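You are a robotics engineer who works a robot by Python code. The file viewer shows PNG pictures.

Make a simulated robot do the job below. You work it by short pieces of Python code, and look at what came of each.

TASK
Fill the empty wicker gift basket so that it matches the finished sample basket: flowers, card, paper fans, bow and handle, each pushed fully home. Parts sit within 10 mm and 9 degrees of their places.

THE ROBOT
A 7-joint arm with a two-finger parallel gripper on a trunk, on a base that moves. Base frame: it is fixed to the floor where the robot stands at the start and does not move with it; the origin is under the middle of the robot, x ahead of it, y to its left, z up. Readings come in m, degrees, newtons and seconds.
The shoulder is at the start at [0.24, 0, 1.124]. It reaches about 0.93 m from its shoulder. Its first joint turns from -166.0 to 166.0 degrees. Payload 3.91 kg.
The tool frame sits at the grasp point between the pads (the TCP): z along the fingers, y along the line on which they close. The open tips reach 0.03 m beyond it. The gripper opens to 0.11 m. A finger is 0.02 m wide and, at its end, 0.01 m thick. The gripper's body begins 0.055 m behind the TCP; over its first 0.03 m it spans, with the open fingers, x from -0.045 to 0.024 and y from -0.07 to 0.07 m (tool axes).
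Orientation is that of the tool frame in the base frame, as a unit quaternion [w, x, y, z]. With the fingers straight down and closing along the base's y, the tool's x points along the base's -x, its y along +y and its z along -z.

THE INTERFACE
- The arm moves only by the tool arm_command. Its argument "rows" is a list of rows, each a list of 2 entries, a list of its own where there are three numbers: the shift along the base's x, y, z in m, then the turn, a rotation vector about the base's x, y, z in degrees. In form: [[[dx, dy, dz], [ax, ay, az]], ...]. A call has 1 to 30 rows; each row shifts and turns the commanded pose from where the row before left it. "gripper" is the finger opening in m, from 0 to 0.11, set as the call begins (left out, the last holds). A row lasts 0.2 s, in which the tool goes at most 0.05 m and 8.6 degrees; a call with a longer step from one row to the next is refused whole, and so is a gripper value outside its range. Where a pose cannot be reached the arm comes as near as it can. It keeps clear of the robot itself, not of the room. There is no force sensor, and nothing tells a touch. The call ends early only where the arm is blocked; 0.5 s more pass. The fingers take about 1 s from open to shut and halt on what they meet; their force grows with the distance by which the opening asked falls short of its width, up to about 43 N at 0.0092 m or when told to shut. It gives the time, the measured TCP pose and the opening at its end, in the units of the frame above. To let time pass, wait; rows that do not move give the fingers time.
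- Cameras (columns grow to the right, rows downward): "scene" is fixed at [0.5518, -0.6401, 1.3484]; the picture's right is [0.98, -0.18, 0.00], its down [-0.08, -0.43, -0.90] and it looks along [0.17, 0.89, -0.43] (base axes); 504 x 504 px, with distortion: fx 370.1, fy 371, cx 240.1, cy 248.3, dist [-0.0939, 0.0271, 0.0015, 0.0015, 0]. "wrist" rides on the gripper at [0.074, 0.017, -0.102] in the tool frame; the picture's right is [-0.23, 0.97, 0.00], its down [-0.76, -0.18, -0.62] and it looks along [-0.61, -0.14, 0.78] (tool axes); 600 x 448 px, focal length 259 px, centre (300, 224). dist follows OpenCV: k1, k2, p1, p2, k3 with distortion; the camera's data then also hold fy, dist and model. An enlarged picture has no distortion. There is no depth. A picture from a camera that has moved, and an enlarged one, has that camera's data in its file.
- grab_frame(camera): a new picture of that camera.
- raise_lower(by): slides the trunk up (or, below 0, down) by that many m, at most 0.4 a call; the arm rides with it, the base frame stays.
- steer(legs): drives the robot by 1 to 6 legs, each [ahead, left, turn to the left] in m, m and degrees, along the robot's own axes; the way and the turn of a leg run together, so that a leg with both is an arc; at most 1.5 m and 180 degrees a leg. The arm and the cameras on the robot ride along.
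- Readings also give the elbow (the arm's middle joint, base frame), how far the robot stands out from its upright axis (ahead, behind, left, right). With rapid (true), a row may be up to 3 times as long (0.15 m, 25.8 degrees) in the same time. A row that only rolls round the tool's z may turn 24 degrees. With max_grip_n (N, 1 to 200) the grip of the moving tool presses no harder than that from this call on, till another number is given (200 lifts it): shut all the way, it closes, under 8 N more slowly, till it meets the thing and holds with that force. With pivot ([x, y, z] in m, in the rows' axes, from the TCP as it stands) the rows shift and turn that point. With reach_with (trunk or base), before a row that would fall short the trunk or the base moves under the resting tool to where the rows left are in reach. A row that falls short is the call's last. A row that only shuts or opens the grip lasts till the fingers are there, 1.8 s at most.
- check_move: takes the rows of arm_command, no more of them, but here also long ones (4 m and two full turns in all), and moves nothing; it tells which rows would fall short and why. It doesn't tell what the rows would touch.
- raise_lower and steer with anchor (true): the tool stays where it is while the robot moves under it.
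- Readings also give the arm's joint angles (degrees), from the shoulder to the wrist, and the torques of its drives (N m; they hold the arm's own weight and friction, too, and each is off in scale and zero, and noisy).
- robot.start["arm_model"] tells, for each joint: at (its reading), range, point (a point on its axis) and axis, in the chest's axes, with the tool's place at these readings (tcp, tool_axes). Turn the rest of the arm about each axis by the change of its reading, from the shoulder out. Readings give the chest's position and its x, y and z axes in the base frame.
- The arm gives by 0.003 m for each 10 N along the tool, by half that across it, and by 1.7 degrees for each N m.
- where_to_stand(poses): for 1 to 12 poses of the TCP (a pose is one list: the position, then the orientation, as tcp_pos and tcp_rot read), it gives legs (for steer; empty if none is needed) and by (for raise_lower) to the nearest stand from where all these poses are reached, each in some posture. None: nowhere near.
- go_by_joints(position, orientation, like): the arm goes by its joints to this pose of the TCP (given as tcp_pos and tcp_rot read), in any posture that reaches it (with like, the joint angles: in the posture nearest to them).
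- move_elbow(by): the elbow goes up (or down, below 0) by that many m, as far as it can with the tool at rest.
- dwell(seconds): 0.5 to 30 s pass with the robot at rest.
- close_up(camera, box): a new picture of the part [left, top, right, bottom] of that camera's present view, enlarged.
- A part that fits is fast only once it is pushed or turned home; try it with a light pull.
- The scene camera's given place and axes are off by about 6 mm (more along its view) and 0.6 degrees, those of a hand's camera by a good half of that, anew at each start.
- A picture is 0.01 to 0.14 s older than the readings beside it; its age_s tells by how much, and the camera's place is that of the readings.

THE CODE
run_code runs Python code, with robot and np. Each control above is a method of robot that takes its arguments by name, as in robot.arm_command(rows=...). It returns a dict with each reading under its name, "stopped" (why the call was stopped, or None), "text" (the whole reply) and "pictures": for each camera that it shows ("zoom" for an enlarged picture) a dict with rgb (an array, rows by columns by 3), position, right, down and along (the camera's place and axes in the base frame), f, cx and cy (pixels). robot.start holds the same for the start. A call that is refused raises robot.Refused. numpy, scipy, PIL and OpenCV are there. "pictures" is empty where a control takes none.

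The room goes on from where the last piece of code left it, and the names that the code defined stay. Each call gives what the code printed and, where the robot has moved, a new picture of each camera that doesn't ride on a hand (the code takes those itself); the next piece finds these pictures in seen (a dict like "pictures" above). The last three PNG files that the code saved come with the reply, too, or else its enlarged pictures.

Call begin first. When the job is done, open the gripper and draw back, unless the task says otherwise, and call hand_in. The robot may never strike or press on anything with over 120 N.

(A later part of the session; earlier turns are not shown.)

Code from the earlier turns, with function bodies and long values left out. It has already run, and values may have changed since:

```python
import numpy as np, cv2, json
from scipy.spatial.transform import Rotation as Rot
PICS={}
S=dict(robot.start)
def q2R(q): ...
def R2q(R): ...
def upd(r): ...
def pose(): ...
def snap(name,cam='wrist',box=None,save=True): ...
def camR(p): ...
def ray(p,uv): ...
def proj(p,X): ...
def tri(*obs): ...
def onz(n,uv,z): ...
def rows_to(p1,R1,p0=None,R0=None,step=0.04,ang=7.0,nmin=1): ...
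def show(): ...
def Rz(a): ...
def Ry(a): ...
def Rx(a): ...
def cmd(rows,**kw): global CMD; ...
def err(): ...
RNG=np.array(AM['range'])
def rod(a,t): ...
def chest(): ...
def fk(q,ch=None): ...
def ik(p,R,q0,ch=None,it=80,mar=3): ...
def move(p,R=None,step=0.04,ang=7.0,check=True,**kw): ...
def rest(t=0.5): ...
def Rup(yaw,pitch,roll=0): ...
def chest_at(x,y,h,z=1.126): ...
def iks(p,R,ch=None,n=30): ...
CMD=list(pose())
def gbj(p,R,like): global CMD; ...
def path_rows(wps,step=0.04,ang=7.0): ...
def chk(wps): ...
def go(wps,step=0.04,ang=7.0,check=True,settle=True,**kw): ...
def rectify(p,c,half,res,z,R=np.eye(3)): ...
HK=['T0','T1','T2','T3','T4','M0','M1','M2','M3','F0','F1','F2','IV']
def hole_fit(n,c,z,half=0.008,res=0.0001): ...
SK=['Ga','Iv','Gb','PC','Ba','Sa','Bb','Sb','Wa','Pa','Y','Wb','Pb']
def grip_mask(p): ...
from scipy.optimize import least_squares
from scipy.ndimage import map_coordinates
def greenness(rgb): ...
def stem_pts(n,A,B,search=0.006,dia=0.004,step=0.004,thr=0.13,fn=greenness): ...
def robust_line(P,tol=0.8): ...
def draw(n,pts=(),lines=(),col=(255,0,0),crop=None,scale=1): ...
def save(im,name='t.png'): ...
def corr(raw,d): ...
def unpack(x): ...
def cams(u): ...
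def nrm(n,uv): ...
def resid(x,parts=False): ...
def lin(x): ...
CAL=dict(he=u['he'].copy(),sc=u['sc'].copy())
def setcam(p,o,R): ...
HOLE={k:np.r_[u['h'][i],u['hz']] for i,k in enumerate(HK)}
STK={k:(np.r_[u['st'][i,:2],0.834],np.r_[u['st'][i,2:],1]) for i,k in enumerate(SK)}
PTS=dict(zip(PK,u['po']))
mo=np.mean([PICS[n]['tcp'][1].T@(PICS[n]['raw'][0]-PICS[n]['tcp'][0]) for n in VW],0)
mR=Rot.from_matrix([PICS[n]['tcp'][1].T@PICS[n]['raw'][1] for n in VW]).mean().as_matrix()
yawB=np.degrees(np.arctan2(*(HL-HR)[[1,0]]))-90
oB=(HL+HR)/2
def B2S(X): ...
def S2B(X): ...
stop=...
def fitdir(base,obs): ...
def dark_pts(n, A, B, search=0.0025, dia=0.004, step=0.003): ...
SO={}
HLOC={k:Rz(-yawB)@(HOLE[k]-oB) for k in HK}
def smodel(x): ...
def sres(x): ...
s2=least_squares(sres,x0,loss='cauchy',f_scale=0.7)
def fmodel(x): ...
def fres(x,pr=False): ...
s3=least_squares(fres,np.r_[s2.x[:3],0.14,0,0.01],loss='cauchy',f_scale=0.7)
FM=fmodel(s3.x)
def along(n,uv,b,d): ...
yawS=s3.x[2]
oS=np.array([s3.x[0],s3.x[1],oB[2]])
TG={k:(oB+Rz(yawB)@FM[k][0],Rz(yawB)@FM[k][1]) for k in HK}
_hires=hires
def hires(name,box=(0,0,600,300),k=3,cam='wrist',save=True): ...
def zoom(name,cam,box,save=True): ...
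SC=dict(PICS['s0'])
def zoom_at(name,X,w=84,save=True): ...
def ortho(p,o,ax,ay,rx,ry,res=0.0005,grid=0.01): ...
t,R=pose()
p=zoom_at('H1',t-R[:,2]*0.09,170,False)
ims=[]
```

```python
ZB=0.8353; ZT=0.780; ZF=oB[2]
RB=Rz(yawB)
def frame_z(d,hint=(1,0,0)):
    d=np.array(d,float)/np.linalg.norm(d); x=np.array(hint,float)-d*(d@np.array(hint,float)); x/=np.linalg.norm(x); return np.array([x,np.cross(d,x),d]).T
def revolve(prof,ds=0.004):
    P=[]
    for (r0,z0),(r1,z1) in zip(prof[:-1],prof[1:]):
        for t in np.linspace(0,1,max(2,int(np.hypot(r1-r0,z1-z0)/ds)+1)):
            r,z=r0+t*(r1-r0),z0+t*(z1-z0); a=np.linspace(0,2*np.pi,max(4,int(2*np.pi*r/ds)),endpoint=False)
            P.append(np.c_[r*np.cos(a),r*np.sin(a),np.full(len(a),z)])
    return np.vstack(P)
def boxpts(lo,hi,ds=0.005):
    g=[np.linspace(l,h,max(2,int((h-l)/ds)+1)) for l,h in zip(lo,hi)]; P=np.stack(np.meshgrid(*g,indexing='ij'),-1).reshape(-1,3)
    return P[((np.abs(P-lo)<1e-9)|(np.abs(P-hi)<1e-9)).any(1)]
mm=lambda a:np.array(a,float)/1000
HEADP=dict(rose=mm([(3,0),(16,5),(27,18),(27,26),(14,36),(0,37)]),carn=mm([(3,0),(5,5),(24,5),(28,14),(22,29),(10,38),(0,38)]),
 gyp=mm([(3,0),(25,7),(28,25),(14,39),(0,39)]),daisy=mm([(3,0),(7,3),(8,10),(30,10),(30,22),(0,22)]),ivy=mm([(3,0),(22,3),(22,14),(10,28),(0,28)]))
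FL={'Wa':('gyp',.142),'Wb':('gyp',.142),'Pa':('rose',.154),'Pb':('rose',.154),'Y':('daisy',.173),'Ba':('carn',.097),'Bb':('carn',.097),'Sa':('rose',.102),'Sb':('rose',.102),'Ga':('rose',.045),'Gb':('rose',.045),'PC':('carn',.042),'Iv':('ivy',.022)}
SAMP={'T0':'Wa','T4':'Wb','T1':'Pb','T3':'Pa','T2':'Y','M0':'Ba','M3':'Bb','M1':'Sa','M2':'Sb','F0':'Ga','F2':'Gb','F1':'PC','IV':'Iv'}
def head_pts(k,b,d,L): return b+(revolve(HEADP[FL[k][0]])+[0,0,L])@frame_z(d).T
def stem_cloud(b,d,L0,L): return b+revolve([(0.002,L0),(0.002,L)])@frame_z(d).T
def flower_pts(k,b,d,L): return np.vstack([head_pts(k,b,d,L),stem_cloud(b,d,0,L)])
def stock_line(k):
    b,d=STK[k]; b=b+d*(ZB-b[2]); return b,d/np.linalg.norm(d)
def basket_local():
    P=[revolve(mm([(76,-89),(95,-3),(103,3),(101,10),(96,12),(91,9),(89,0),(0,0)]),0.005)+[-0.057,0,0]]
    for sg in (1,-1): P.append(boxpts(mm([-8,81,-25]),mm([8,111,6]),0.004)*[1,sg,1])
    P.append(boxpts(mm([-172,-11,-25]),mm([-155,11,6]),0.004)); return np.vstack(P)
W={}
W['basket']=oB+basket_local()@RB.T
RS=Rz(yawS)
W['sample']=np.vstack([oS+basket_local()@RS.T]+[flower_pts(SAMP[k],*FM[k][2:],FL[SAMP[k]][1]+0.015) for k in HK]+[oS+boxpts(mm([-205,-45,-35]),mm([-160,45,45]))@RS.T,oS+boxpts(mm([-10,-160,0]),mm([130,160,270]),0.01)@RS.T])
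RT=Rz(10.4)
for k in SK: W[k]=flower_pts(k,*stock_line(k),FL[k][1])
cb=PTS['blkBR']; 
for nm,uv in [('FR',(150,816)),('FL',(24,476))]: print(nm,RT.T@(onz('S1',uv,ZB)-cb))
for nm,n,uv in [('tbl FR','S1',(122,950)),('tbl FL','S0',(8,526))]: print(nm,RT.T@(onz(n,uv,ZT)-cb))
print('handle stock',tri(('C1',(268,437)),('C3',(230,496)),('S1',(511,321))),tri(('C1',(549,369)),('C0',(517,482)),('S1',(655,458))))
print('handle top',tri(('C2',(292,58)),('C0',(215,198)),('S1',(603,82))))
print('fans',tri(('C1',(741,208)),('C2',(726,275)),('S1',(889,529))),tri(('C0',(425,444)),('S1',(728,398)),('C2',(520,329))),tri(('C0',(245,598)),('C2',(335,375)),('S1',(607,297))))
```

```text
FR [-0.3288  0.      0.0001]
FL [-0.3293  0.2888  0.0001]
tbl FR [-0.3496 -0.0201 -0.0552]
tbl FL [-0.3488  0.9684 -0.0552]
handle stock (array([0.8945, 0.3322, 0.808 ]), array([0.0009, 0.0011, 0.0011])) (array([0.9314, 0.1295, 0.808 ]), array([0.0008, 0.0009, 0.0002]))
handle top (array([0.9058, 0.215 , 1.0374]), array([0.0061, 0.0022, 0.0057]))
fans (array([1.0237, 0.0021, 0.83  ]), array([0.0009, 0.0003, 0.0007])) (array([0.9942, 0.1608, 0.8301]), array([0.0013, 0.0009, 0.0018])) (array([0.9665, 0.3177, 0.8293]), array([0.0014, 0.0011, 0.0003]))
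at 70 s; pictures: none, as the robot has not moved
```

```python
from scipy.spatial import cKDTree
W['block']=cb+boxpts([-0.329,0,-0.055],[0,0.289,0],0.006)@RT.T
tb=np.stack(np.meshgrid(np.arange(-0.35,0.2,0.012),np.arange(-0.02,0.97,0.012),[-0.0553,-0.08]),-1).reshape(-1,3); W['table']=cb+tb@RT.T
hsL,hsR=np.array([0.8945,0.3322,0.808]),np.array([0.9314,0.1295,0.808]); hs=(hsL+hsR)/2
def arch(o,R,h):
    P=[]
    for a in np.linspace(0,np.pi,90):
        c=np.array([0,0.103*np.cos(a),h*np.sin(a)**0.8])
        P+= [c+0.006*np.array(v) for v in [(1,0,0),(-1,0,0),(0,1,0),(0,-1,0),(0,0,1),(0,0,-1)]]
    return o+np.array(P)@R.T
W['handle']=arch(hs,RT,0.232)
W['hstand']=hs+boxpts([-0.015,-0.115,-0.028],[0.015,0.115,0])@RT.T
FANS=[np.array(v) for v in [(0.9665,0.3177,0.830),(0.9942,0.1608,0.830),(1.0237,0.0021,0.830)]]
W['fstand']=FANS[1]+boxpts([-0.016,-0.2,-0.05],[0.016,0.2,0])@RT.T
for i,f in enumerate(FANS):
    P=boxpts([-0.008,-0.075,0],[0.008,0.075,0.23],0.008); P[:,1]*=np.clip((P[:,2]-0.02)/0.16,0.07,1); W['fan%d'%i]=f+P@RT.T
W['cardstand']=np.array([0.455,0.675,ZT])+boxpts([-0.05,-0.085,0],[0.025,0.07,0.185],0.008)@RT.T
W['wall']=cb+np.stack(np.meshgrid([0.21],np.arange(-0.1,1.0,0.02),np.arange(0,0.7,0.02)),-1).reshape(-1,3)@RT.T
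def hand_boxes(gap):
    h=gap*500
    B=[([-10.5,h,0],[10.5,h+11,30]),([-10.5,-h-11,0],[10.5,-h,30]),([-10.5,h,-45],[10.5,h+14.5,0]),([-10.5,-h-14.5,-45],[10.5,-h,0]),
       ([-13,h,-56],[13,h+17,-45]),([-13,-h-17,-56],[13,-h,-45]),([-25,-57,-105],[25,57,-55]),([-45,-17,-97],[-24,17,-59]),([63,-8,-142],[101,42,-98]),([30,-8,-143],[68,25,-113])]
    return [(mm(a),mm(b)) for a,b in B]
def dcaps(P,a,b,r):
    t=np.clip((P-a)@(b-a)/((b-a)@(b-a)),0,1); return np.linalg.norm(P-a-t[:,None]*(b-a),axis=1)-r
def hand_dist(P,t,R,gap,fingers=True):
    L=(P-t)@R; m=(np.abs(L-[0.02,0,-0.1])<[0.14,0.13,0.2]).all(1); L=L[m]
    if not len(L): return 0.05
    d=0.05
    for lo,hi in hand_boxes(gap)[0 if fingers else 4:]:
        e=np.maximum(lo-L,L-hi); d=min(d,(np.linalg.norm(np.maximum(e,0),axis=1)+np.minimum(e.max(1),0)).min())
    return min(d,dcaps(L,mm([0,0,-135]),mm([0,0,-170]),0.039).min(),(np.linalg.norm(L-mm([0,0,-205]),axis=1)-0.052).min())
def clear(t,R,gap,skip=(),WW=None,held=None,q=None,ch=None):
    out=(0.05,None)
    if held is not None: hp=cKDTree(t+held@R.T)
    if q is not None: pts=fk(q,ch)[2]
    for k,P in (WW or W).items():
        if k in skip: continue
        d=hand_dist(P,t,R,gap)
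        if d<out[0]: out=(d,k)
        if held is not None:
            d=hp.query(P,distance_upper_bound=0.05)[0].min()
            if d<out[0]: out=(d,k+'/held')
        if q is not None:
            d=min(dcaps(P,pts[3],pts[5],0.05).min(),dcaps(P,pts[1],pts[3],0.06).min())
            if d<out[0]: out=(d,k+'/arm')
    return out
def Rstem(d,yaw,slant):
    # hand whose mid-plane holds the direction d; fingers head along yaw, slanted down against the plane normal to d
    F=frame_z(d,(np.cos(np.radians(yaw)),np.sin(np.radians(yaw)),0)); return F@Rup(0,slant)
def grasp_pose(b,d,g,yaw,slant,tip=0.018):
    R=Rstem(d,yaw,slant); return b+d*g-R[:,2]*tip,R
def own_clear(k,g,slant,tip=0.018,gap=0.004):
    t,R=grasp_pose(np.zeros(3),np.array([0,0,1.]),g,0,slant,tip); return hand_dist(head_pts(k,np.zeros(3),np.array([0,0,1.]),FL[k][1]),t,R,gap)
def scan(k,gone,yaws,slants,oc=0.006):
    b,d=stock_line(k)
    for sl in slants:
        g=FL[k][1]
        while own_clear(k,g,sl)<oc: g-=0.002
        print(k,'slant',sl,'g',round(g*1000),[(y,round(clear(*grasp_pose(b,d,g,y,sl),0.02,skip=gone+[k])[0]*1000)) for y in yaws])
gone=[]
for k in ['Wa','Pb','Pa','Y','Wb']:
    scan(k,gone,[-80,-70,-60,-50,-40,-30,-15,0,10,35],[15,25,35,45]); gone.append(k)
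```

```text
Wa slant 15 g 124 [(-80, 36), (-70, 33), (-60, 30), (-50, 16), (-40, 2), (-30, -6), (-15, -12), (0, -13), (10, -13), (35, -13)]
Wa slant 25 g 118 [(-80, 36), (-70, 33), (-60, 29), (-50, 18), (-40, 5), (-30, -2), (-15, -6), (0, -10), (10, -10), (35, -7)]
Wa slant 35 g 110 [(-80, 30), (-70, 32), (-60, 28), (-50, 18), (-40, 6), (-30, 0), (-15, -2), (0, -9), (10, -10), (35, -4)]
Wa slant 45 g 100 [(-80, 21), (-70, 32), (-60, 26), (-50, 15), (-40, 6), (-30, 0), (-15, 0), (0, -7), (10, -8), (35, -7)]
Pb slant 15 g 136 [(-80, 43), (-70, 50), (-60, 50), (-50, 50), (-40, 50), (-30, 37), (-15, 22), (0, 6), (10, -7), (35, -24)]
Pb slant 25 g 132 [(-80, 43), (-70, 50), (-60, 50), (-50, 50), (-40, 50), (-30, 42), (-15, 23), (0, 6), (10, -7), (35, -24)]
Pb slant 35 g 126 [(-80, 43), (-70, 50), (-60, 50), (-50, 50), (-40, 49), (-30, 38), (-15, 22), (0, 6), (10, -7), (35, -22)]
Pb slant 45 g 118 [(-80, 43), (-70, 50), (-60, 50), (-50, 50), (-40, 42), (-30, 33), (-15, 21), (0, 6), (10, -7), (35, -11)]
Pa slant 15 g 136 [(-80, 9), (-70, 3), (-60, 1), (-50, -3), (-40, -10), (-30, -10), (-15, -6), (0, -10), (10, -10), (35, -6)]
Pa slant 25 g 132 [(-80, 17), (-70, 11), (-60, 12), (-50, 3), (-40, -2), (-30, -2), (-15, -2), (0, -10), (10, -10), (35, -2)]
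Pa slant 35 g 126 [(-80, 23), (-70, 18), (-60, 20), (-50, 11), (-40, 8), (-30, 9), (-15, 3), (0, -3), (10, -3), (35, -5)]
Pa slant 45 g 118 [(-80, 26), (-70, 24), (-60, 24), (-50, 18), (-40, 15), (-30, 14), (-15, 8), (0, 3), (10, 3), (35, -11)]
Y slant 15 g 155 [(-80, 19), (-70, 13), (-60, 13), (-50, 2), (-40, -3), (-30, -3), (-15, -1), (0, -2), (10, -2), (35, 3)]
Y slant 25 g 149 [(-80, 24), (-70, 20), (-60, 18), (-50, 10), (-40, 6), (-30, 7), (-15, 7), (0, 7), (10, 7), (35, 11)]
Y slant 35 g 141 [(-80, 29), (-70, 25), (-60, 24), (-50, 16), (-40, 13), (-30, 14), (-15, 14), (0, 14), (10, 14), (35, 11)]
Y slant 45 g 109 [(-80, 13), (-70, 9), (-60, 13), (-50, 4), (-40, 2), (-30, 2), (-15, 3), (0, -1), (10, -1), (35, -5)]
Wb slant 15 g 124 [(-80, 4), (-70, -6), (-60, -11), (-50, -13), (-40, -10), (-30, -9), (-15, -15), (0, -15), (10, -16), (35, -15)]
Wb slant 25 g 118 [(-80, 7), (-70, -1), (-60, -3), (-50, -3), (-40, -10), (-30, -8), (-15, -8), (0, -10), (10, -10), (35, -9)]
Wb slant 35 g 110 [(-80, 9), (-70, 3), (-60, 5), (-50, 0), (-40, -6), (-30, -7), (-15, -5), (0, -10), (10, -10), (35, -6)]
Wb slant 45 g 100 [(-80, 11), (-70, 7), (-60, 10), (-50, 4), (-40, -1), (-30, -3), (-15, -2), (0, -10), (10, -10), (35, -4)]
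at 70 s; pictures: none, as the robot has not moved
```

```python
def meas(name=None):
    t,R=pose(); p=robot.grab_frame(camera='wrist')['pictures']['wrist']
    Rc=Rot.from_matrix(camR(p)).as_matrix()@mR.T
    Rm=Rot.from_matrix([R,Rc]).mean().as_matrix(); tc=np.array(p['position'])-Rm@mo
    return (t+tc)/2,Rm
def rv(Ra,Rb): return Rot.from_matrix(Ra@Rb.T).as_rotvec(degrees=True)
def rel(d,a=(0,0,0),step=0.04,ang=7.0,settle=True,**kw):
    n=max(1,int(np.ceil(np.linalg.norm(d)/step-1e-9)),int(np.ceil(np.linalg.norm(a)/ang-1e-9)))
    cmd([[[float(v)/n for v in d],[float(v)/n for v in a]]]*n,**kw)
    if settle: rest()
def servo(p,R,pt=np.zeros(3),tol=0.0006,atol=0.25,it=4,verbose=True):
    # pt: point in the tool frame whose place matters
    for i in range(it+1):
        t,Rm=meas(); e=(p+R@pt)-(t+Rm@pt); a=rv(R,Rm)
        if verbose: print('  servo',(e*1000).round(1),a.round(2))
        if (np.linalg.norm(e)<tol and np.linalg.norm(a)<atol) or i==it: return t,Rm
        if np.linalg.norm(a)<atol*0.6: a=np.zeros(3)
        gain=1.0 if i==0 else 0.8
        rel(gain*(e-np.cross(np.radians(a),Rm@pt)),gain*a)
def sim(wps,gap,skip=(),held=None,start=None,ch=None,verbose=True,WW=None):
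    p,R,q=start if start is not None else (*CMD,np.array(S['joint angles']))
    for j,(p1,R1) in enumerate(wps):
        if R1 is None: R1=R
        worst=(1,None); mg=(999,0); okk=True
        for d,a in rows_to(np.array(p1,float),R1,p,R,0.012,4):
            p=p+d; R=Rot.from_rotvec(a,degrees=True).as_matrix()@R; q,ok=ik(p,R,q,ch,mar=0); okk&=ok
            c=clear(p,R,gap,skip,WW,held,q,ch)
            if c[0]<worst[0]: worst=c
            m=np.minimum(q-RNG[:,0],RNG[:,1]-q)
            if m.min()<mg[0]: mg=(m.min(),m.argmin()+1)
        if verbose: print('  wp',j,'ok' if okk else 'FAIL','clear %.0f'%(worst[0]*1000),worst[1],'margin %.0f J%d'%mg,q.round(0),'elbow z %.2f'%fk(q,ch)[2][3][2])
    return p,R,q
DEPTH=0.045
def held_cloud(k,t,R,depth=DEPTH):
    b,d=stock_line(k); P=np.vstack([head_pts(k,b,d,FL[k][1]),stem_cloud(b,d,-depth,FL[k][1])]); return (P-t)@R
def plan(k,h,g,slant,yaw0,yaw1,ch=None,start=None,zt=1.16,tip=0.018):
    b,d=stock_line(k); t,R=grasp_pose(b,d,g,yaw0,slant,tip); pre=t-R[:,2]*0.045
    p0=(start or CMD)[0]
    print('own',own_clear(k,g,slant,tip))
    st=sim([([pre[0],pre[1],max(p0[2],zt)],R),(pre,R),(t,R)],0.024,skip=[k],start=start,ch=ch)
    hb,hd=TG[h]; t1,R1=grasp_pose(hb,hd,g+0.015,yaw1,slant,tip); hc=held_cloud(k,t,R)
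    st=sim([(t+[0,0,0.06],R)],0.004,skip=[k,'block'],held=hc,start=st,ch=ch)
    st=sim([([t[0],t[1],zt],R),(t1+hd*0.10,R1),(t1+hd*0.04,R1)],0.004,skip=[k],held=hc,start=st,ch=ch)
    st=sim([(t1,R1)],0.004,skip=[k],start=st,ch=ch)
    st=sim([(t1-R1[:,2]*0.06,R1)],0.02,skip=[k],start=st,ch=ch)
    return st
st=plan('Wa','T0',0.116,25,-52,10)
```

```text
own 0.008876960948683966
  wp 0 FAIL clear 50 None margin 0 J7 [-45.  87.  65.  90. -82. -50. 172.] elbow z 1.11
  wp 1 FAIL clear 27 Ba margin 0 J7 [-48.  84.  90.  95. -74. -23. 172.] elbow z 1.08
  wp 2 FAIL clear 20 Ba margin 0 J7 [-41.  84.  92.  88. -74. -20. 172.] elbow z 1.08
  wp 0 FAIL clear 23 table/held margin 0 J7 [-42.  83.  84.  89. -74. -29. 172.] elbow z 1.08
  wp 0 FAIL clear 27 block/held margin 0 J7 [-38.  81.  64.  87. -74. -51. 172.] elbow z 1.08
  wp 1 FAIL clear 50 None margin 0 J7 [-82.  83.  78. 121. -45. -51. 106.] elbow z 1.08
  wp 2 ok clear 9 basket/held margin 25 J4 [-80.  77.  84. 122. -34. -52. 103.] elbow z 1.04
  wp 0 ok clear 50 None margin 25 J4 [-79.  72.  87. 122. -27. -52. 101.] elbow z 1.01
  wp 0 ok clear 50 None margin 15 J4 [-87.  74.  87. 132. -30. -55. 101.] elbow z 1.02
at 70 s; pictures: none, as the robot has not moved
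```

```python
b,d=stock_line('Wa'); t,R=grasp_pose(b,d,0.116,-52,25); pre=t-R[:,2]*0.045
print(chk([([pre[0],pre[1],1.16],R),(pre,R),(t,R)]))
def family(t,R,ch,j3s=(60,80,100,120,140)):
    out=[]
    for j3 in j3s:
        best=None
        for j5,j6,j7 in [(-30,-60,100),(-80,-30,140)]:
            v=t-0.205*R[:,2]-(ch[0]+ch[1]@[0.1,0,0]); h=np.degrees(np.arctan2(*(ch[1].T@v)[[1,0]]))
            q=np.array([-h-45,90,j3,90,j5,j6,j7],float)
            for _ in range(60):
                pp,RR,pts,axs=fk(q,ch); e=np.r_[t-pp,0.3*Rot.from_matrix(R@RR.T).as_rotvec()]
                if np.linalg.norm(e)<3e-4: break
                J=np.r_[np.cross(axs,pp-pts).T,0.3*axs.T]; J[:,2]=0
                dq=np.degrees(J.T@np.linalg.solve(J@J.T+1e-5*np.eye(6),e)); q+=dq*min(1,20/np.abs(dq).max())
            else: continue
            if q[5]>0: q[5]*=-1; q[4]+=180; q[6]+=180
            q=(q+180)%360-180; best=q; break
        if best is not None: out.append((np.minimum(best-RNG[:,0],RNG[:,1]-best).min(),best,fk(best,ch)[2][3]))
    return out
for bx,by in [(-0.2,0.355),(-0.2,0.55),(-0.1,0.6),(-0.05,0.7)]:
    print(bx,by)
    for m,q,e in family(t,R,chest_at(bx,by,0)): print('   ',round(m),q.round(0),e.round(2))
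print('room corner',onz('w0',(165,168),0),onz('C3',(1318,567),0))
t,R=grasp_pose(*stock_line('Wb'),0.116,72,25); print(clear(t,R,0.024,['Wb']))
for bx,by in [(-0.05,0.0),(0.05,-0.1),(0.0,-0.2)]:
    print(bx,by)
    for m,q,e in family(t,R,chest_at(bx,by,0)): print('   ',round(m),q.round(0),e.round(2))
```

```text
would fall short: row 3, 4, 5, 6 (row 3: joint 7 at its end (1 is at the shoulder); short by 0.01 m and 5.0 degrees; another posture of the arm reaches the last pose; with reach_with the robot looks for a place from which the rows are in reach)
-0.2 0.355
    11 [ -32.   55.   60.   85.  -69.  -48. -161.] [0.32 0.49 0.94]
    6 [ -38.   70.   80.   85.  -82.  -33. -166.] [0.33 0.53 1.01]
    8 [ -38.   88.  100.   85. -104.  -15. -164.] [0.34 0.55 1.11]
    19 [-32. 105. 120.  85. 139.  -7. -66.] [0.36 0.51 1.2 ]
    7 [-21. 116. 140.  85.  95. -21. -37.] [0.36 0.46 1.26]
-0.2 0.55
    -7 [  -8.   61.   60.   72.  -54.  -40. -179.] [0.36 0.56 0.97]
    3 [-13.  74.  80.  72. -62. -29. 169.] [0.38 0.59 1.03]
    19 [-13.  88. 100.  72. -67. -16. 153.] [0.4  0.59 1.11]
    23 [ -8. 101. 120.  72. -32.  -4.  99.] [0.4  0.57 1.18]
    7 [  1. 111. 140.  72.  65. -10. -17.] [0.38 0.52 1.23]
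-0.1 0.6
    7 [ -6.  53.  60.  90. -34. -49. 165.] [0.44 0.6  0.92]
    27 [-13.  68.  80.  90. -37. -40. 145.] [0.47 0.64 1.  ]
    36 [-13.  88. 100.  90. -33. -28. 116.] [0.5  0.65 1.11]
    18 [ -6. 106. 120.  90. -12. -20.  73.] [0.49 0.61 1.21]
    6 [  5. 118. 140.  90.  15. -21.  27.] [0.47 0.55 1.27]
-0.05 0.7
    20 [  7.  56.  60.  84. -24. -50. 152.] [0.49 0.63 0.94]
    39 [  1.  70.  80.  84. -28. -44. 133.] [0.53 0.66 1.01]
    36 [  1.  88. 100.  84. -28. -35. 108.] [0.55 0.66 1.11]
    20 [  7. 104. 120.  84. -21. -28.  77.] [0.54 0.63 1.2 ]
    7 [ 17. 116. 140.  84.  -7. -24.  44.] [0.5  0.58 1.26]
room corner [ 0.9    -1.0288  0.    ] [ 1.249  -0.9123  0.    ]
(np.float64(0.008638251286931345), 'Sb')
-0.05 0.0
    -18 [  -7.   58.   60.   81.   22. -133.   93.] [0.5  0.01 0.95]
    -20 [ -13.   72.   80.   81.  -10. -135.   72.] [0.53 0.04 1.02]
    -12 [ -13.   89.  100.   81.  -44. -127.   52.] [0.55 0.05 1.11]
    1 [  -7.  104.  120.   81.  -68. -114.   42.] [0.54 0.02 1.2 ]
    7 [   2.  115.  140.   81.  -86. -100.   39.] [ 0.53 -0.04  1.25]
0.05 -0.1
    -20 [ -25.   40.   60.  112.   45. -135.  116.] [ 0.52 -0.02  0.86]
    -30 [ -34.   59.   80.  112.    9. -145.   88.] [0.57 0.05 0.94]
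    -20 [ -34.   87.  100.  112.  -44. -135.   44.] [0.61 0.07 1.1 ]
    2 [ -25.  112.  120.  112.  -72. -113.   28.] [0.61 0.02 1.25]
    -3 [-11. 127. 140. 112. -86. -94.  24.] [ 0.59 -0.06  1.32]
0.0 -0.2
    -9 [ -37.   43.   60.  107.   34. -124.  114.] [ 0.46 -0.07  0.87]
    -16 [ -45.   61.   80.  107.    6. -131.   90.] [0.49 0.   0.96]
    -9 [ -45.   88.  100.  107.  -34. -124.   58.] [0.52 0.03 1.11]
    10 [ -37.  111.  120.  107.  -61. -105.   40.] [ 0.53 -0.02  1.24]
    -1 [-23. 125. 140. 107. -75. -89.  33.] [ 0.53 -0.1   1.31]
at 70 s; pictures: scene
```

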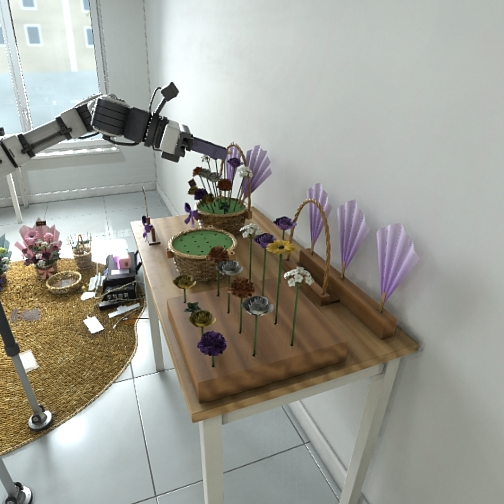

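```python
def drive(x,y,h=None,**kw):
    global CMD
    bx,by,bh=S['robot x, y, heading']; v=Rz(-bh)@np.array([x-bx,y-by,0])
    r=upd(robot.steer(legs=[[float(v[0]),float(v[1]),0.0 if h is None else float(h-bh)]],**kw))
    if r['stopped']: print(r['text'])
    rest(1.0); CMD=list(pose()); show()
def elbow(z):
    global CMD
    r=upd(robot.move_elbow(by=float(z-S['elbow'][2])))
    if r['stopped']: print(r['text'])
    rest(); show()
drive(-0.10,0.60)
st=plan('Wa','T0',0.116,25,-52,10,zt=1.12)
```

```text
t 73.5 tcp [0.7457, 0.3604, 1.199] [0.004, 0.82, -0.003, 0.573] gap 0.0203 q [-24.5, 109.1, 82.3, 104.5, -41.0, -82.0, 95.3] elbow [0.4632, 0.7095, 1.2418] base [-0.0987, 0.5942, 0.6] trunk [-0.635, 0.047] stopped None
own 0.008876960948683966
  wp 0 ok clear 50 None margin 15 J2 [-18. 104.  78.  96. -68. -43. 139.] elbow z 1.21
  wp 1 ok clear 27 Ba margin 21 J2 [-20.  82.  91. 101. -36. -37. 127.] elbow z 1.07
  wp 2 ok clear 20 Ba margin 43 J2 [-13.  81.  92.  91. -36. -33. 129.] elbow z 1.06
  wp 0 ok clear 23 table/held margin 36 J2 [-14.  88.  90.  93. -44. -35. 130.] elbow z 1.10
  wp 0 ok clear 26 block/held margin 26 J2 [-13.  98.  85.  91. -59. -38. 135.] elbow z 1.17
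  wp 1 ok clear 50 None margin 2 J4 [-55.  82.  77. 145. -28. -94.  78.] elbow z 1.08
  wp 2 ok clear 9 basket/held margin 2 J4 [-52.  79.  88. 144. -17. -94.  74.] elbow z 1.05
  wp 0 ok clear 32 cardstand/arm margin 4 J4 [-50.  77.  95. 142. -11. -94.  71.] elbow z 1.04
  wp 0 FAIL clear 34 cardstand/arm margin 0 J4 [ -45.   89.   95.  147.  -20. -100.   58.] elbow z 1.11
at 74 s; pictures: scene
```

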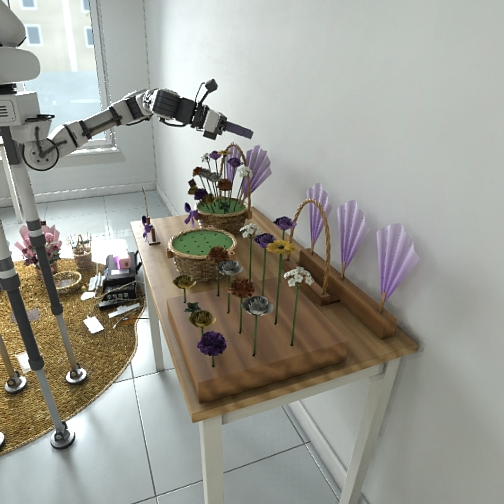

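```python
def approach(k,g,slant,yaw,zt=1.12,gap=0.024,tip=0.018,back=0.045):
    global CUR
    b,d=stock_line(k); t,R=grasp_pose(b,d,g,yaw,slant,tip); pre=t-R[:,2]*back
    CUR=dict(k=k,g=g,slant=slant,tip=tip,t=t,R=R,gap=gap)
    go([([pre[0],pre[1],max(zt,pre[2])],R)],gripper=gap,settle=False); 
    print('clear',clear(*pose(),gap,[k],q=np.array(S['joint angles'])))
    go([(pre,R)],step=0.025); servo(pre,R,tol=0.001,atol=0.4,it=2); show()
approach('Wa',0.116,25,-52)
p=zoom('g0','wrist',[180,60,420,240],False)
b,d=stock_line('Wa'); t,R=pose()
save(draw(p,lines=[proj(p,[b,b+d*0.142])]),'t0.png')
zoom_at('t1',t,100);
```

```text
clear (0.05, None)
  servo [0.8 3.4 0.5] [-0.1  -0.16  0.03]
  servo [-0.6 -0.8  0.1] [-0.12 -0.22  0.08]
  servo [-0.3 -0.9  0.1] [0.06 0.36 0.09]
t 80.1 tcp [0.6989, 0.1939, 0.9774] [0.24, 0.756, -0.368, 0.486] gap 0.024 q [-19.7, 84.6, 93.8, 100.8, -34.7, -35.2, 123.4] elbow [0.4928, 0.69, 1.0853] base [-0.0987, 0.5942, 0.6] trunk [-0.635, 0.047] stopped None
at 80 s; pictures: scene, t0.png, t1.png
```

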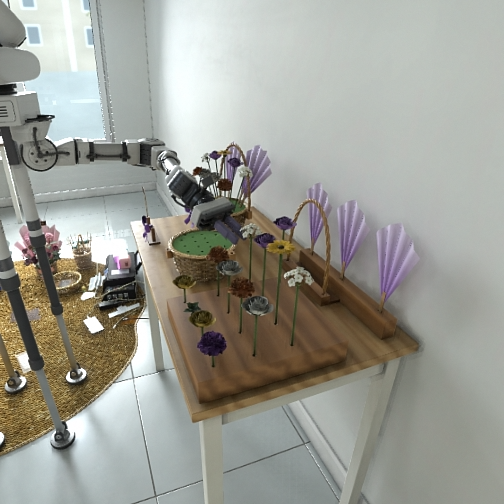

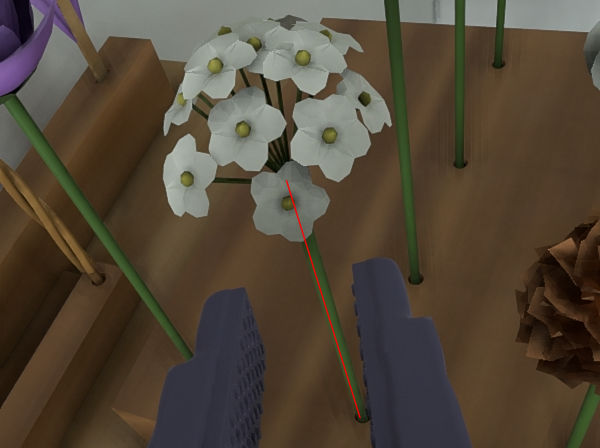

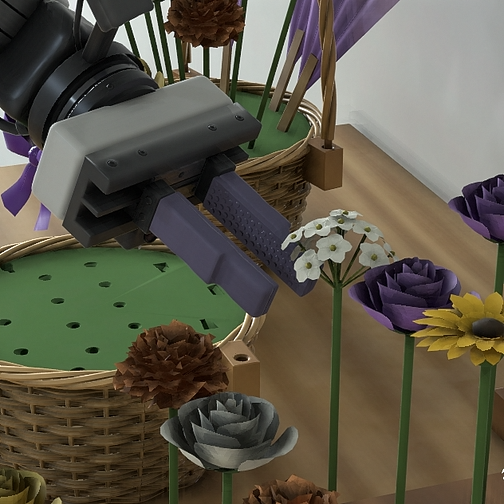

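```python
def grip(g,**kw):
    cmd([[[0,0,0],[0,0,0]]],gripper=g,**kw); rest()
def enter(back=0.045):
    t,R=CUR['t'],CUR['R']; tm,Rm=meas()
    rel(t-tm,step=0.015); servo(t,R,pt=np.array([0,0,CUR['tip']]),tol=0.0007,atol=0.4,it=2)
enter()
p=zoom('g1','wrist',[180,100,420,280])
grip(0.0); show(); CUR['grasp']=meas(); print((CUR['grasp'][0]-CUR['t'])*1000,rv(CUR['grasp'][1],CUR['R']))
p=zoom('g2','wrist',[180,100,420,280])
```

```text
servo [ 1.1 -1.4  0.9] [0.04 0.35 0.08]
  servo [-0.3  1.1 -1.7] [-0.06 -0.15 -0.37]
  servo [-0.2  1.   0.7] [-0.05 -0.16  0.1 ]
t 85.3 tcp [0.7231, 0.1597, 0.9583] [0.242, 0.759, -0.367, 0.481] gap 0.003 q [-13.2, 83.9, 94.8, 91.1, -36.0, -31.5, 124.6] elbow [0.5002, 0.6505, 1.0746] base [-0.0987, 0.5942, 0.6] trunk [-0.635, 0.047] stopped None
[ 0.3359 -0.3071 -0.4683] [-0.0461  0.3376 -0.141 ]
at 85 s; pictures: scene, g1.png, g2.png
```

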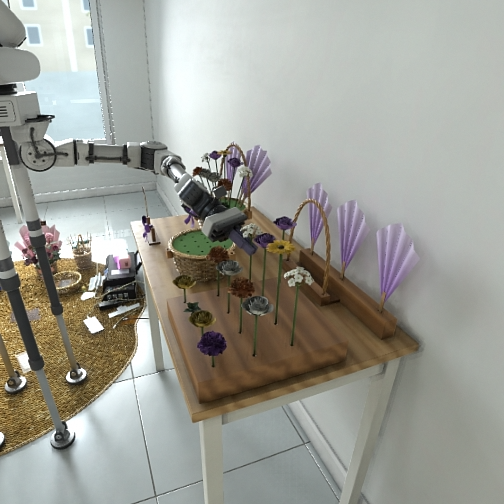

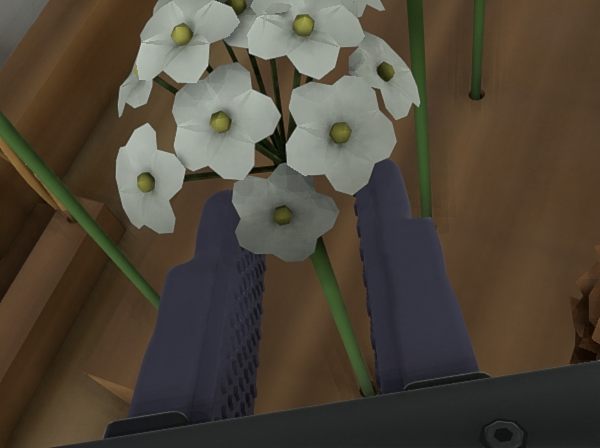

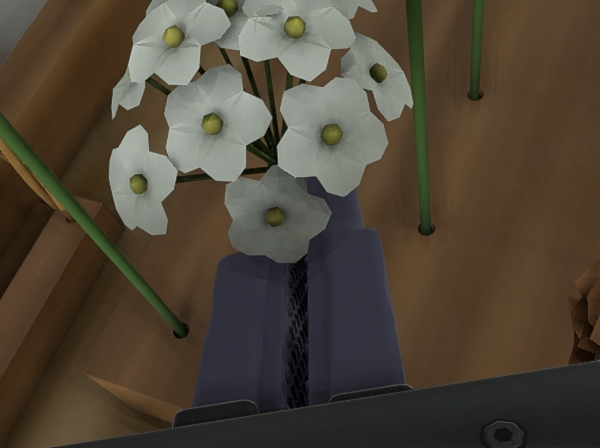

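```python
rel([0,0,0.03],step=0.006); print(err(),S['finger_gap'])
rel([0,0,0.04],step=0.01); print(err(),S['finger_gap'])
rel([0,0,0.12],step=0.025); show()
def inhand_nominal():
    b,d=stock_line(CUR['k']); t,R=CUR['grasp']; return R.T@(b-t),R.T@d
def look(name,w=None):
    t,R=meas(); b,d=inhand_nominal(); A=t+R@(b-d*0.05); B=t+R@(b+d*(FL[CUR['k']][1]+0.03))
    uv=proj(SC,[A,B]); w=w or max(84,int(np.abs(uv[0]-uv[1]).max()+14))
    p=zoom_at(name,[A,B],w,False); p['hand']=(t,R); return p
p=look('m0'); t,R=p['hand']; b,d=inhand_nominal()
save(draw(p,[proj(p,t+R@(b-d*0.045))[0]],[proj(p,[t+R@(b-d*0.045),t+R@(b+d*0.142)])],scale=2),'t0.png')
```

```text
(array([-1.235 , -2.0347, -0.2551]), array([0.2664, 0.1321, 0.1551])) 0.003
(array([-0.835 , -3.0347, -0.7551]), array([0.2664, 0.1321, 0.1551])) 0.003
t 90.9 tcp [0.7218, 0.1591, 1.1486] [0.24, 0.758, -0.367, 0.482] gap 0.003 q [-13.3, 104.7, 87.8, 89.6, -65.5, -35.6, 135.3] elbow [0.4889, 0.6468, 1.2135] base [-0.0987, 0.5942, 0.6] trunk [-0.635, 0.047] stopped None
at 91 s; pictures: scene, t0.png
```

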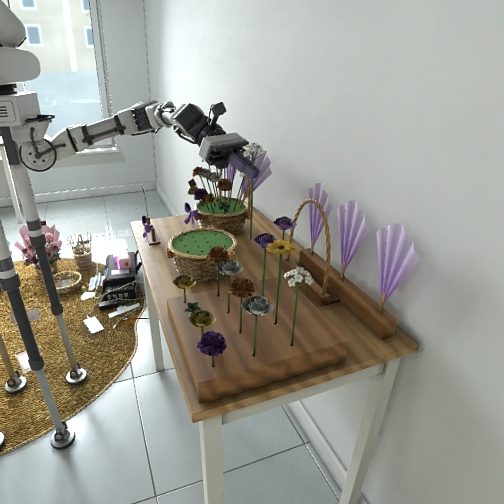

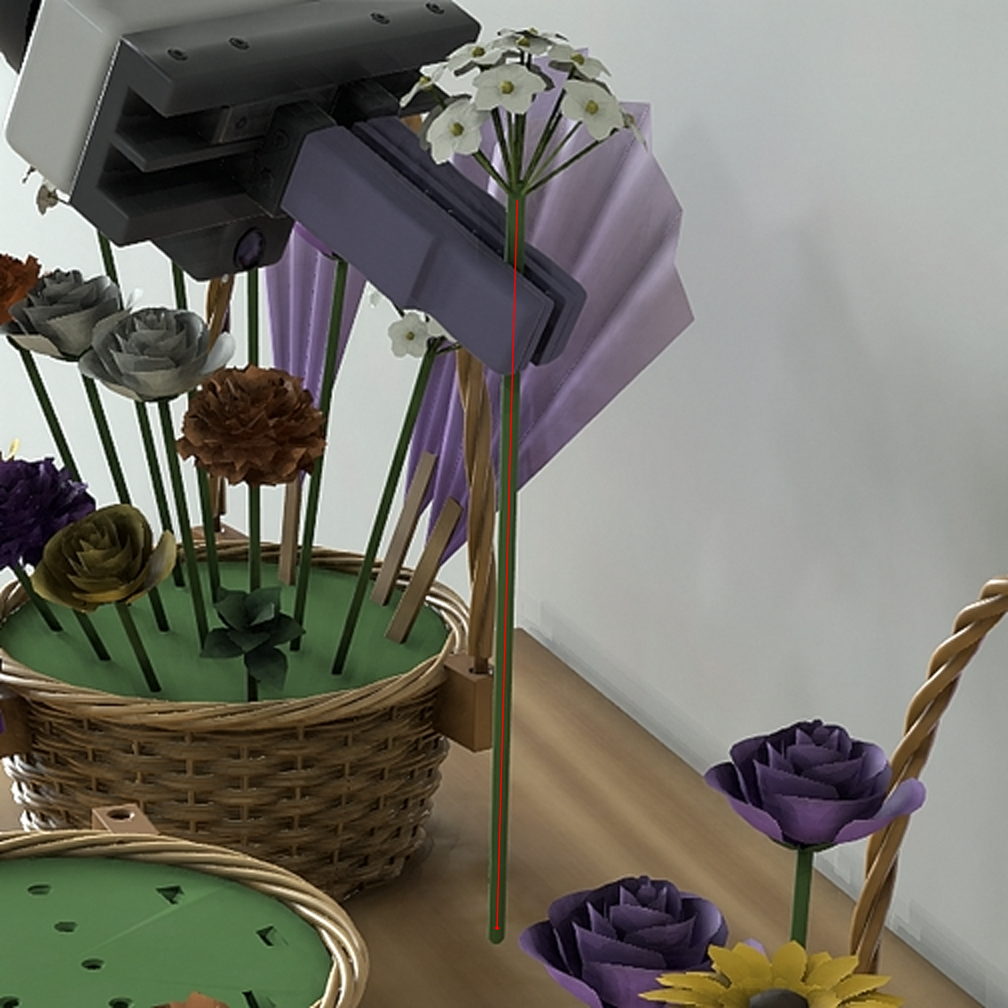

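```python
def tip_along(p,t,R,b,d,s0=-0.047,rng=0.008,fn=greenness):
    s=np.arange(s0-rng,s0+rng,0.0001); uv=proj(p,t+(b+s[:,None]*d)@R.T)
    col=np.stack([map_coordinates(p['rgb'][...,c],[uv[:,1],uv[:,0]],order=1,output=np.float32) for c in range(3)],-1)
    gr=np.linalg.norm(np.gradient(cv2.GaussianBlur(col[:,None,:],(1,0),sigmaX=0.01,sigmaY=2)[:,0],axis=0),axis=1)
    g=fn(col); i=len(s)-1
    while i>0 and g[max(0,i-4):i+1].max()>0.12: i-=1
    j=np.arange(max(0,i-8),min(len(s),i+9)); w=gr[j]**2; return (s[j]*w).sum()/w.sum()
def fit_inhand(names,vis=True):
    b0,d0=inhand_nominal(); F=frame_z(d0,(0,1,0)); L=CUR['g']-0.02
    obs=[]
    for n in names:
        p=PICS[n]; t,R=p['hand']; P=robust_line(stem_pts(p,t+R@(b0-d0*0.043),t+R@(b0+d0*L),search=0.005,step=0.003),0.6)
        if P is not None: obs.append((n,P))
    def line(x): 
        d=d0+F[:,0]*x[2]+F[:,1]*x[3]; return b0+F[:,0]*x[0]+F[:,1]*x[1],d/np.linalg.norm(d)
    def res(x):
        b,d=line(x); r=[]
        for n,P in obs:
            p=PICS[n]; t,R=p['hand']; N=np.cross(t+R@b-p['position'],R@d)@camR(p); dep=np.linalg.norm(t-p['position'])
            e=nrm(n,P[:,:2])@N/np.hypot(N[0],N[1])*dep
            r.append(np.r_[e.mean()/0.0005,(e-e.mean())/0.00015/np.sqrt(len(e)/6)])
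        gp=b+d*CUR['g']
        return np.r_[np.concatenate(r),(gp[1]-YMID)/0.0005,(d[1]-0)/0.004,(gp-(b0+d0*CUR['g']))@F[:,1]/0.0015]
    s=least_squares(res,np.zeros(4)); b,d=line(s.x); ims=[]; tips=[]
    for n,P in obs:
        p=PICS[n]; t,R=p['hand']; N=np.cross(t+R@b-p['position'],R@d)@camR(p); e=nrm(n,P[:,:2])@N/np.hypot(N[0],N[1])*np.linalg.norm(t-p['position'])
        Nw=camR(p)@N/np.linalg.norm(N); st=tip_along(p,t,R,b+R.T@Nw*e.mean(),d); v=t+R@(b+d*st)-p['position']; v/=np.linalg.norm(v); c=abs(v@(R@d))
        st2=st+0.002*(1/np.sqrt(1-c*c)-1); tips.append(st2)
        print(n,len(P),'off %.2f'%(e.mean()*1000),'tip %.1f'%(st2*1000))
        uv=proj(p,t+R@(b+d*st2))[0].astype(int); uv=np.clip(uv,30,473)
        ims.append(draw(p,[proj(p,t+R@(b+d*st2))[0]],crop=(uv[0]-30,uv[1]-30,uv[0]+30,uv[1]+30),scale=5))
    CUR['b'],CUR['d'],CUR['stip']=b,d,np.median(tips)
    print('shift',(s.x[:2]*1000).round(2),'tilt',np.degrees(s.x[2:]).round(2),'grip pt',((b+d*CUR['g'])*1000).round(1),'dir',d,'tip',((b+d*CUR['stip'])*1000).round(1))
    if vis: save(np.hstack(ims),'t0.png')
YMID=-0.001
go([([0.80,0.15,1.28],Rup(-50,25))]); look('m1')
go([([0.78,0.20,1.28],Rup(-5,25))]); look('m2')
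go([([0.78,0.22,1.28],Rup(20,25))]); look('m3'); show()
fit_inhand(['m0','m1','m2','m3'])
```

```text
t 96.7 tcp [0.7793, 0.2179, 1.2787] [-0.095, 0.83, 0.148, 0.53] gap 0.003 q [18.8, 112.0, 88.0, 48.1, -39.8, -95.8, 105.0] elbow [0.4468, 0.465, 1.2589] base [-0.0987, 0.5942, 0.6] trunk [-0.635, 0.047] stopped None
m0 46 off 0.03 tip -49.2
m1 46 off -0.70 tip -49.5
m2 46 off 0.30 tip -49.0
m3 46 off 0.30 tip -48.3
shift [ 0.13 -0.08] tilt [-0.25 -0.21] grip pt [ 0.1 -0.4 16.9] dir [ 0.9035  0.0008 -0.4287] tip [-149.1   -0.5   87.7]
at 97 s; pictures: scene, t0.png
```

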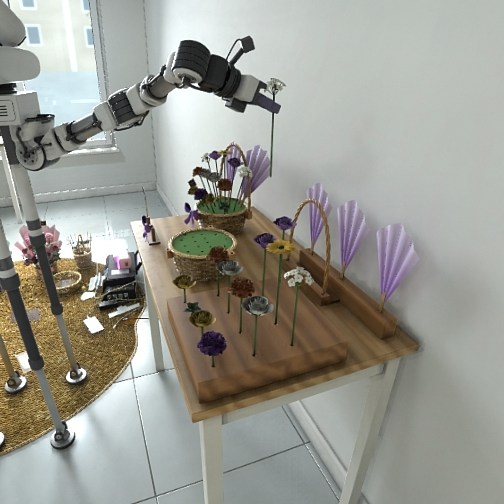

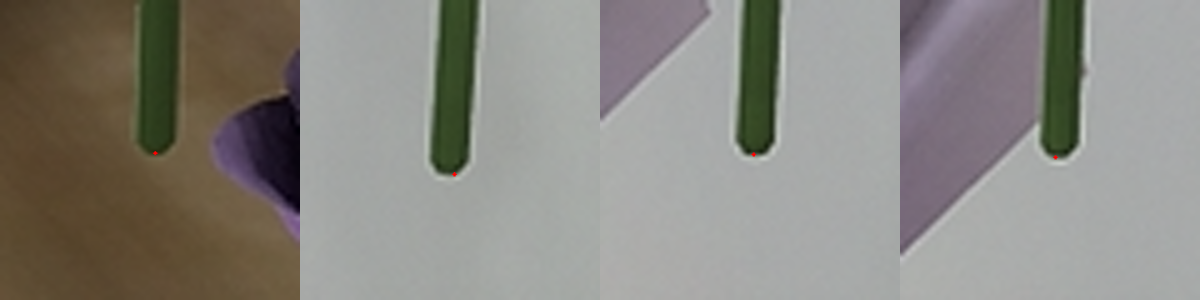

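```python
def align(a,b):
    v=np.cross(a,b); s=np.linalg.norm(v); return Rot.from_rotvec(v/max(s,1e-12)*np.arctan2(s,a@b)).as_matrix()
def ins_pose(h,yaw,above):
    hb,hd=TG[h]; R=Rstem(hd,yaw,CUR['slant']); R=align(R@CUR['d'],hd)@R
    tipT=CUR['b']+CUR['d']*CUR['stip']; return hb+hd*above-R@tipT,R,tipT
def held_now():
    k=CUR['k']; return np.vstack([head_pts(k,CUR['b'],CUR['d'],FL[k][1]),stem_cloud(CUR['b'],CUR['d'],CUR['stip']+0.002,FL[k][1])])
def hover_view(name='t0.png',w=50):
    h=CUR['h']; hb,hd=TG[h]; t,R=meas(); tipT=CUR['b']+CUR['d']*CUR['stip']
    p=zoom_at('hv',hb+hd*0.02,w,False); p['hand']=(t,R)
    im=draw(p,[proj(p,hb)[0]],[proj(p,[hb,hb+hd*0.06])],scale=1.5)
    uv=proj(p,t+R@tipT)[0]; cv2.circle(im,tuple(int(v) for v in (uv+0.5)*1.5),3,(255,255,0),-1)
    save(im,name); e=t+R@tipT-hb; print('tip along %.1f lateral'%(e@hd*1000),((e-hd*(e@hd))*1000).round(1),'ang',np.degrees(np.cross(R@CUR['d'],hd)).round(2))
    return p
W.pop('Wa')
drive(-0.2,0.5)
CUR['h']='T0'; CUR['yaw']=5
t1,R1,tipT=ins_pose('T0',5,0.08); t2,_,_=ins_pose('T0',5,0.006)
sim([(t1,R1),(t2,R1)],0.004,held=held_now())
go([(t1,R1)]); go([(t2+TG['T0'][1]*0.01,R1)],step=0.02); servo(t2,R1,tipT); show()
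hover_view();
```

```text
t 99.3 tcp [0.6796, 0.1249, 1.2793] [-0.094, 0.83, 0.147, 0.529] gap 0.003 q [18.8, 112.0, 88.0, 48.1, -39.8, -95.8, 105.0] elbow [0.349, 0.3684, 1.2589] base [-0.195, 0.502, 0.6] trunk [-0.636, 0.046] stopped None
  wp 0 ok clear 50 None margin 12 J2 [-68.  83.  77. 129. -35. -64.  93.] elbow z 1.08
  wp 1 ok clear 7 basket/held margin 18 J4 [-65.  76.  86. 129. -22. -65.  90.] elbow z 1.04
  servo [ 0.4 -4.4 -9.3] [-0.12  0.05  0.03]
  servo [-0.2 -1.  -0.1] [-0.13  0.07 -0.02]
  servo [-0.2 -1.  -0.1] [-0.13  0.08 -0.02]
  servo [-1.1  2.2 -0.4] [-0.14  0.08 -0.01]
  servo [ 0.4 -1.8  0.9] [-0.2   0.08 -0.02]
t 108.7 tcp [0.6082, 0.5026, 1.032] [0.144, 0.811, 0.147, 0.547] gap 0.003 q [-65.4, 75.6, 86.0, 128.7, -21.5, -64.8, 90.2] elbow [0.2173, 0.8113, 1.0358] base [-0.195, 0.502, 0.6] trunk [-0.636, 0.046] stopped None
tip along 5.9 lateral [-0.4  1.8 -0.8] ang [-0.19  0.07 -0.04]
at 109 s; pictures: scene, t0.png
```

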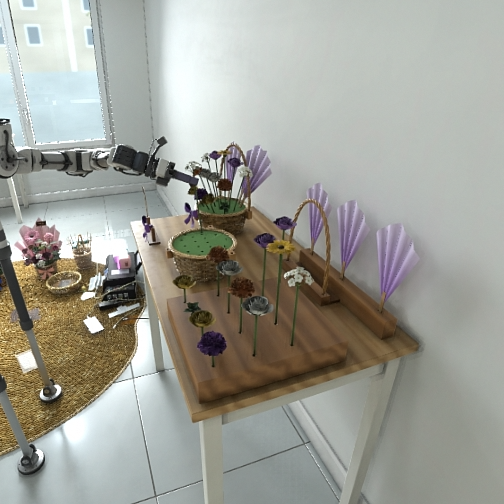

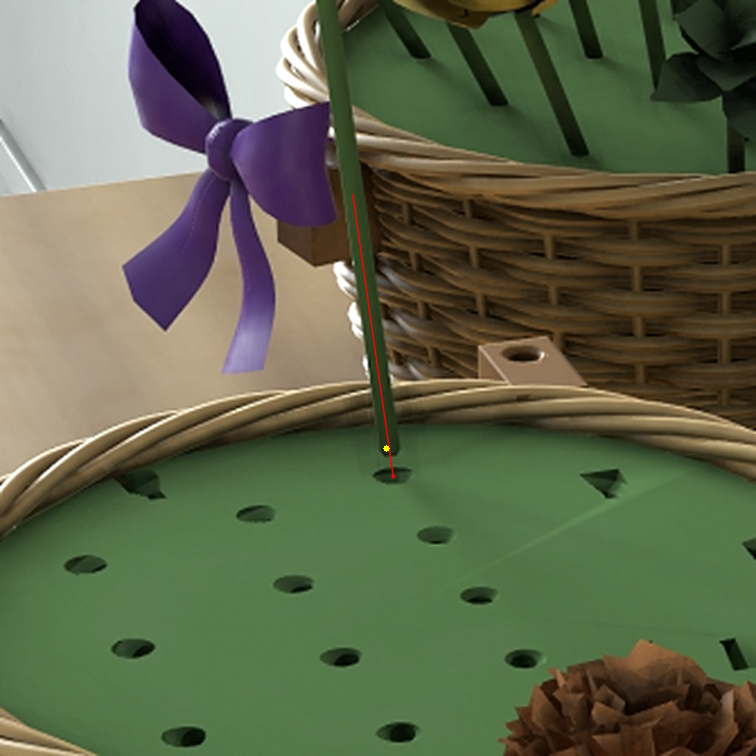

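```python
p=hires('hw',(100,0,500,300),3,save=False)
save(draw(p,[proj(p,HOLE[k])[0] for k in HK]),'t0.png')
```

```text
at 109 s; pictures: t0.png
```

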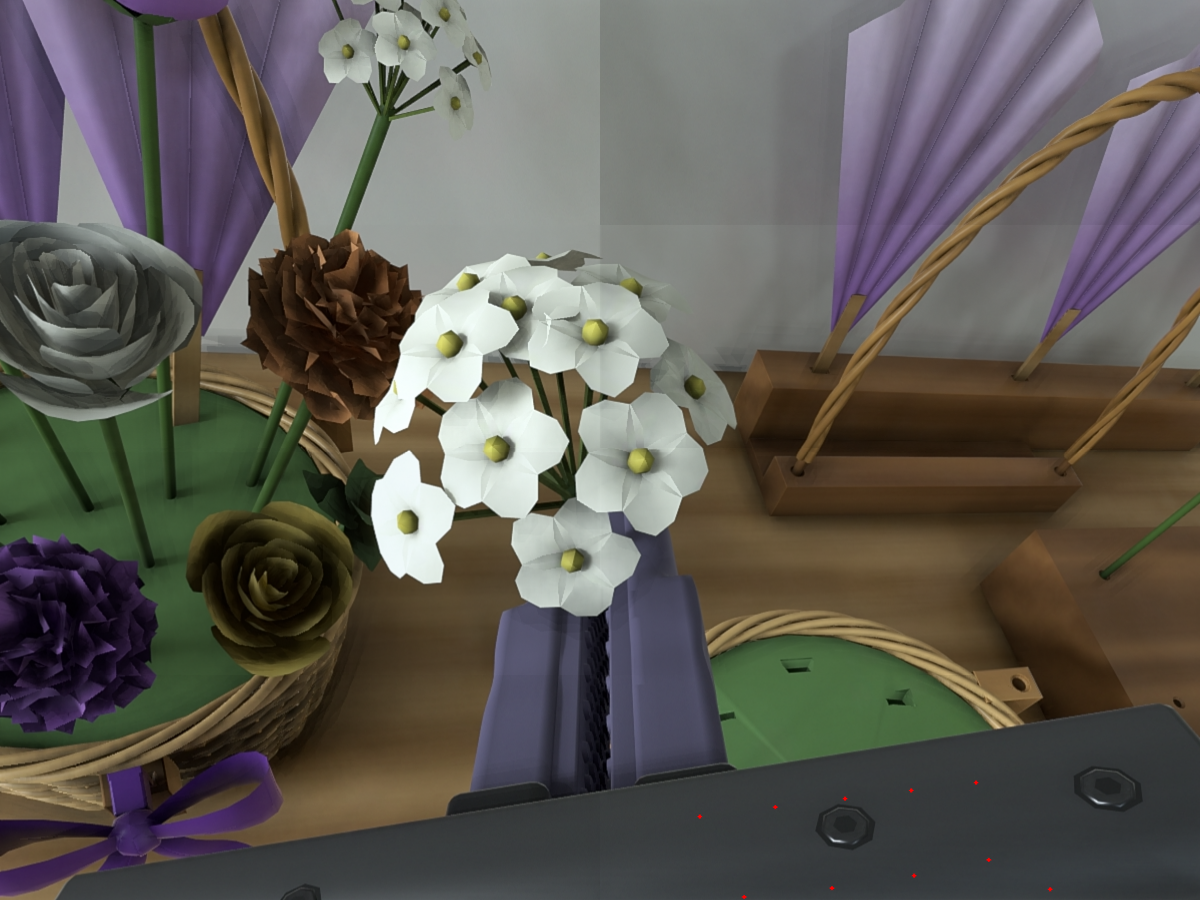

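```python
box=[345,185,455,267]
ref=zoom('r0','wrist',box,False); X0=oB+RB@np.array([0.01,-0.04,0]); dep=(X0-ref['position'])@ref['along']
def shift(a,b):
    A=cv2.cvtColor(a['rgb'],cv2.COLOR_RGB2GRAY).astype(np.float32); B=cv2.cvtColor(b['rgb'],cv2.COLOR_RGB2GRAY).astype(np.float32)
    T=A[70:230,40:480]; c=cv2.matchTemplate(B,T,cv2.TM_CCOEFF_NORMED); y,x=np.unravel_index(c.argmax(),c.shape)
    sub=lambda l,m,r:0.5*(l-r)/(l-2*m+r)
    return np.array([x+sub(*c[y,x-1:x+2])-40,y+sub(*c[y-1:y+2,x])-70])
t0,R0=pose(); u0=proj(ref,X0)[0]; cum=0
for dy in [-0.5]*5+[0.5]*5+[-0.5]*2:
    rel([0,dy/1000,0]); cum+=dy; z=zoom('r1','wrist',box,False); sh=shift(ref,z)*dep/ref['f']*1000; t,R=pose()
    print(cum,'tcp',((t-t0)*1000).round(1),'cam',((z['position']-ref['position'])*1000).round(1),'pred',((proj(z,X0)[0]-u0)*dep/ref['f']*1000).round(1),'img',sh.round(1),S['joint angles'],S['time_s'])
save(ref['rgb'],'t0.png')
```

```text
-0.5 tcp [ 0.8 -2.4 -0.4] cam [-0.8 -1.9 -0.9] pred [-2.  -1.7] img [-1.5 -0.2] [-65.2, 75.6, 86.0, 128.8, -21.4, -65.0, 90.1] 109.9
-1.0 tcp [ 0.8 -2.3 -0.3] cam [-0.8 -1.9 -0.9] pred [-2.  -1.7] img [-1.5 -0.1] [-65.2, 75.6, 86.0, 128.8, -21.4, -65.0, 90.1] 110.6
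-1.5 tcp [ 0.  -3.3  0. ] cam [-1.5 -2.  -0.2] pred [-2.9 -1.3] img [-2.4 -0.4] [-65.1, 75.6, 86.0, 128.8, -21.4, -65.1, 90.1] 111.6
-2.0 tcp [ 0.  -3.3  0. ] cam [-1.5 -2.  -0.2] pred [-2.9 -1.3] img [-2.4 -0.4] [-65.1, 75.6, 86.0, 128.8, -21.4, -65.1, 90.1] 112.4
-2.5 tcp [ 0.  -3.3  0. ] cam [-1.5 -2.  -0.2] pred [-2.9 -1.3] img [-2.4 -0.4] [-65.1, 75.6, 86.0, 128.8, -21.4, -65.1, 90.1] 113.2
-2.0 tcp [ 0.  -3.3  0. ] cam [-1.5 -2.  -0.2] pred [-2.9 -1.3] img [-2.4 -0.4] [-65.1, 75.6, 86.0, 128.8, -21.4, -65.1, 90.1] 114.0
-1.5 tcp [ 0.  -3.3  0. ] cam [-1.5 -2.  -0.2] pred [-2.9 -1.3] img [-2.4 -0.4] [-65.1, 75.6, 86.0, 128.8, -21.4, -65.1, 90.1] 114.8
-1.0 tcp [ 0.4 -3.   0.3] cam [-0.6 -1.4  0.5] pred [-2.7 -0.2] img [-1.4 -0.2] [-65.2, 75.6, 86.0, 128.8, -21.4, -65.0, 90.1] 115.8
-0.5 tcp [ 0.4 -3.   0.3] cam [-0.6 -1.4  0.5] pred [-2.8 -0.2] img [-1.4 -0.2] [-65.2, 75.6, 86.0, 128.8, -21.4, -65.0, 90.1] 116.6
0.0 tcp [ 0.9 -1.4 -1.3] cam [-0.6 -1.1 -0.9] pred [-0.8 -0.9] img [ 0.1 -0.5] [-65.4, 75.5, 86.1, 128.7, -21.3, -64.8, 90.2] 117.8
-0.5 tcp [ 0.9 -1.4 -1.2] cam [-0.6 -1.1 -0.9] pred [-0.8 -0.9] img [ 0.  -0.5] [-65.4, 75.5, 86.1, 128.7, -21.3, -64.8, 90.2] 118.5
-1.0 tcp [ 1.2 -0.5 -0.7] cam [-1.4 -1.7  0. ] pred [-1.8 -1.4] img [-1.4 -0.2] [-65.2, 75.6, 86.0, 128.8, -21.4, -65.0, 90.1] 119.4
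at 119 s; pictures: scene, t0.png
```

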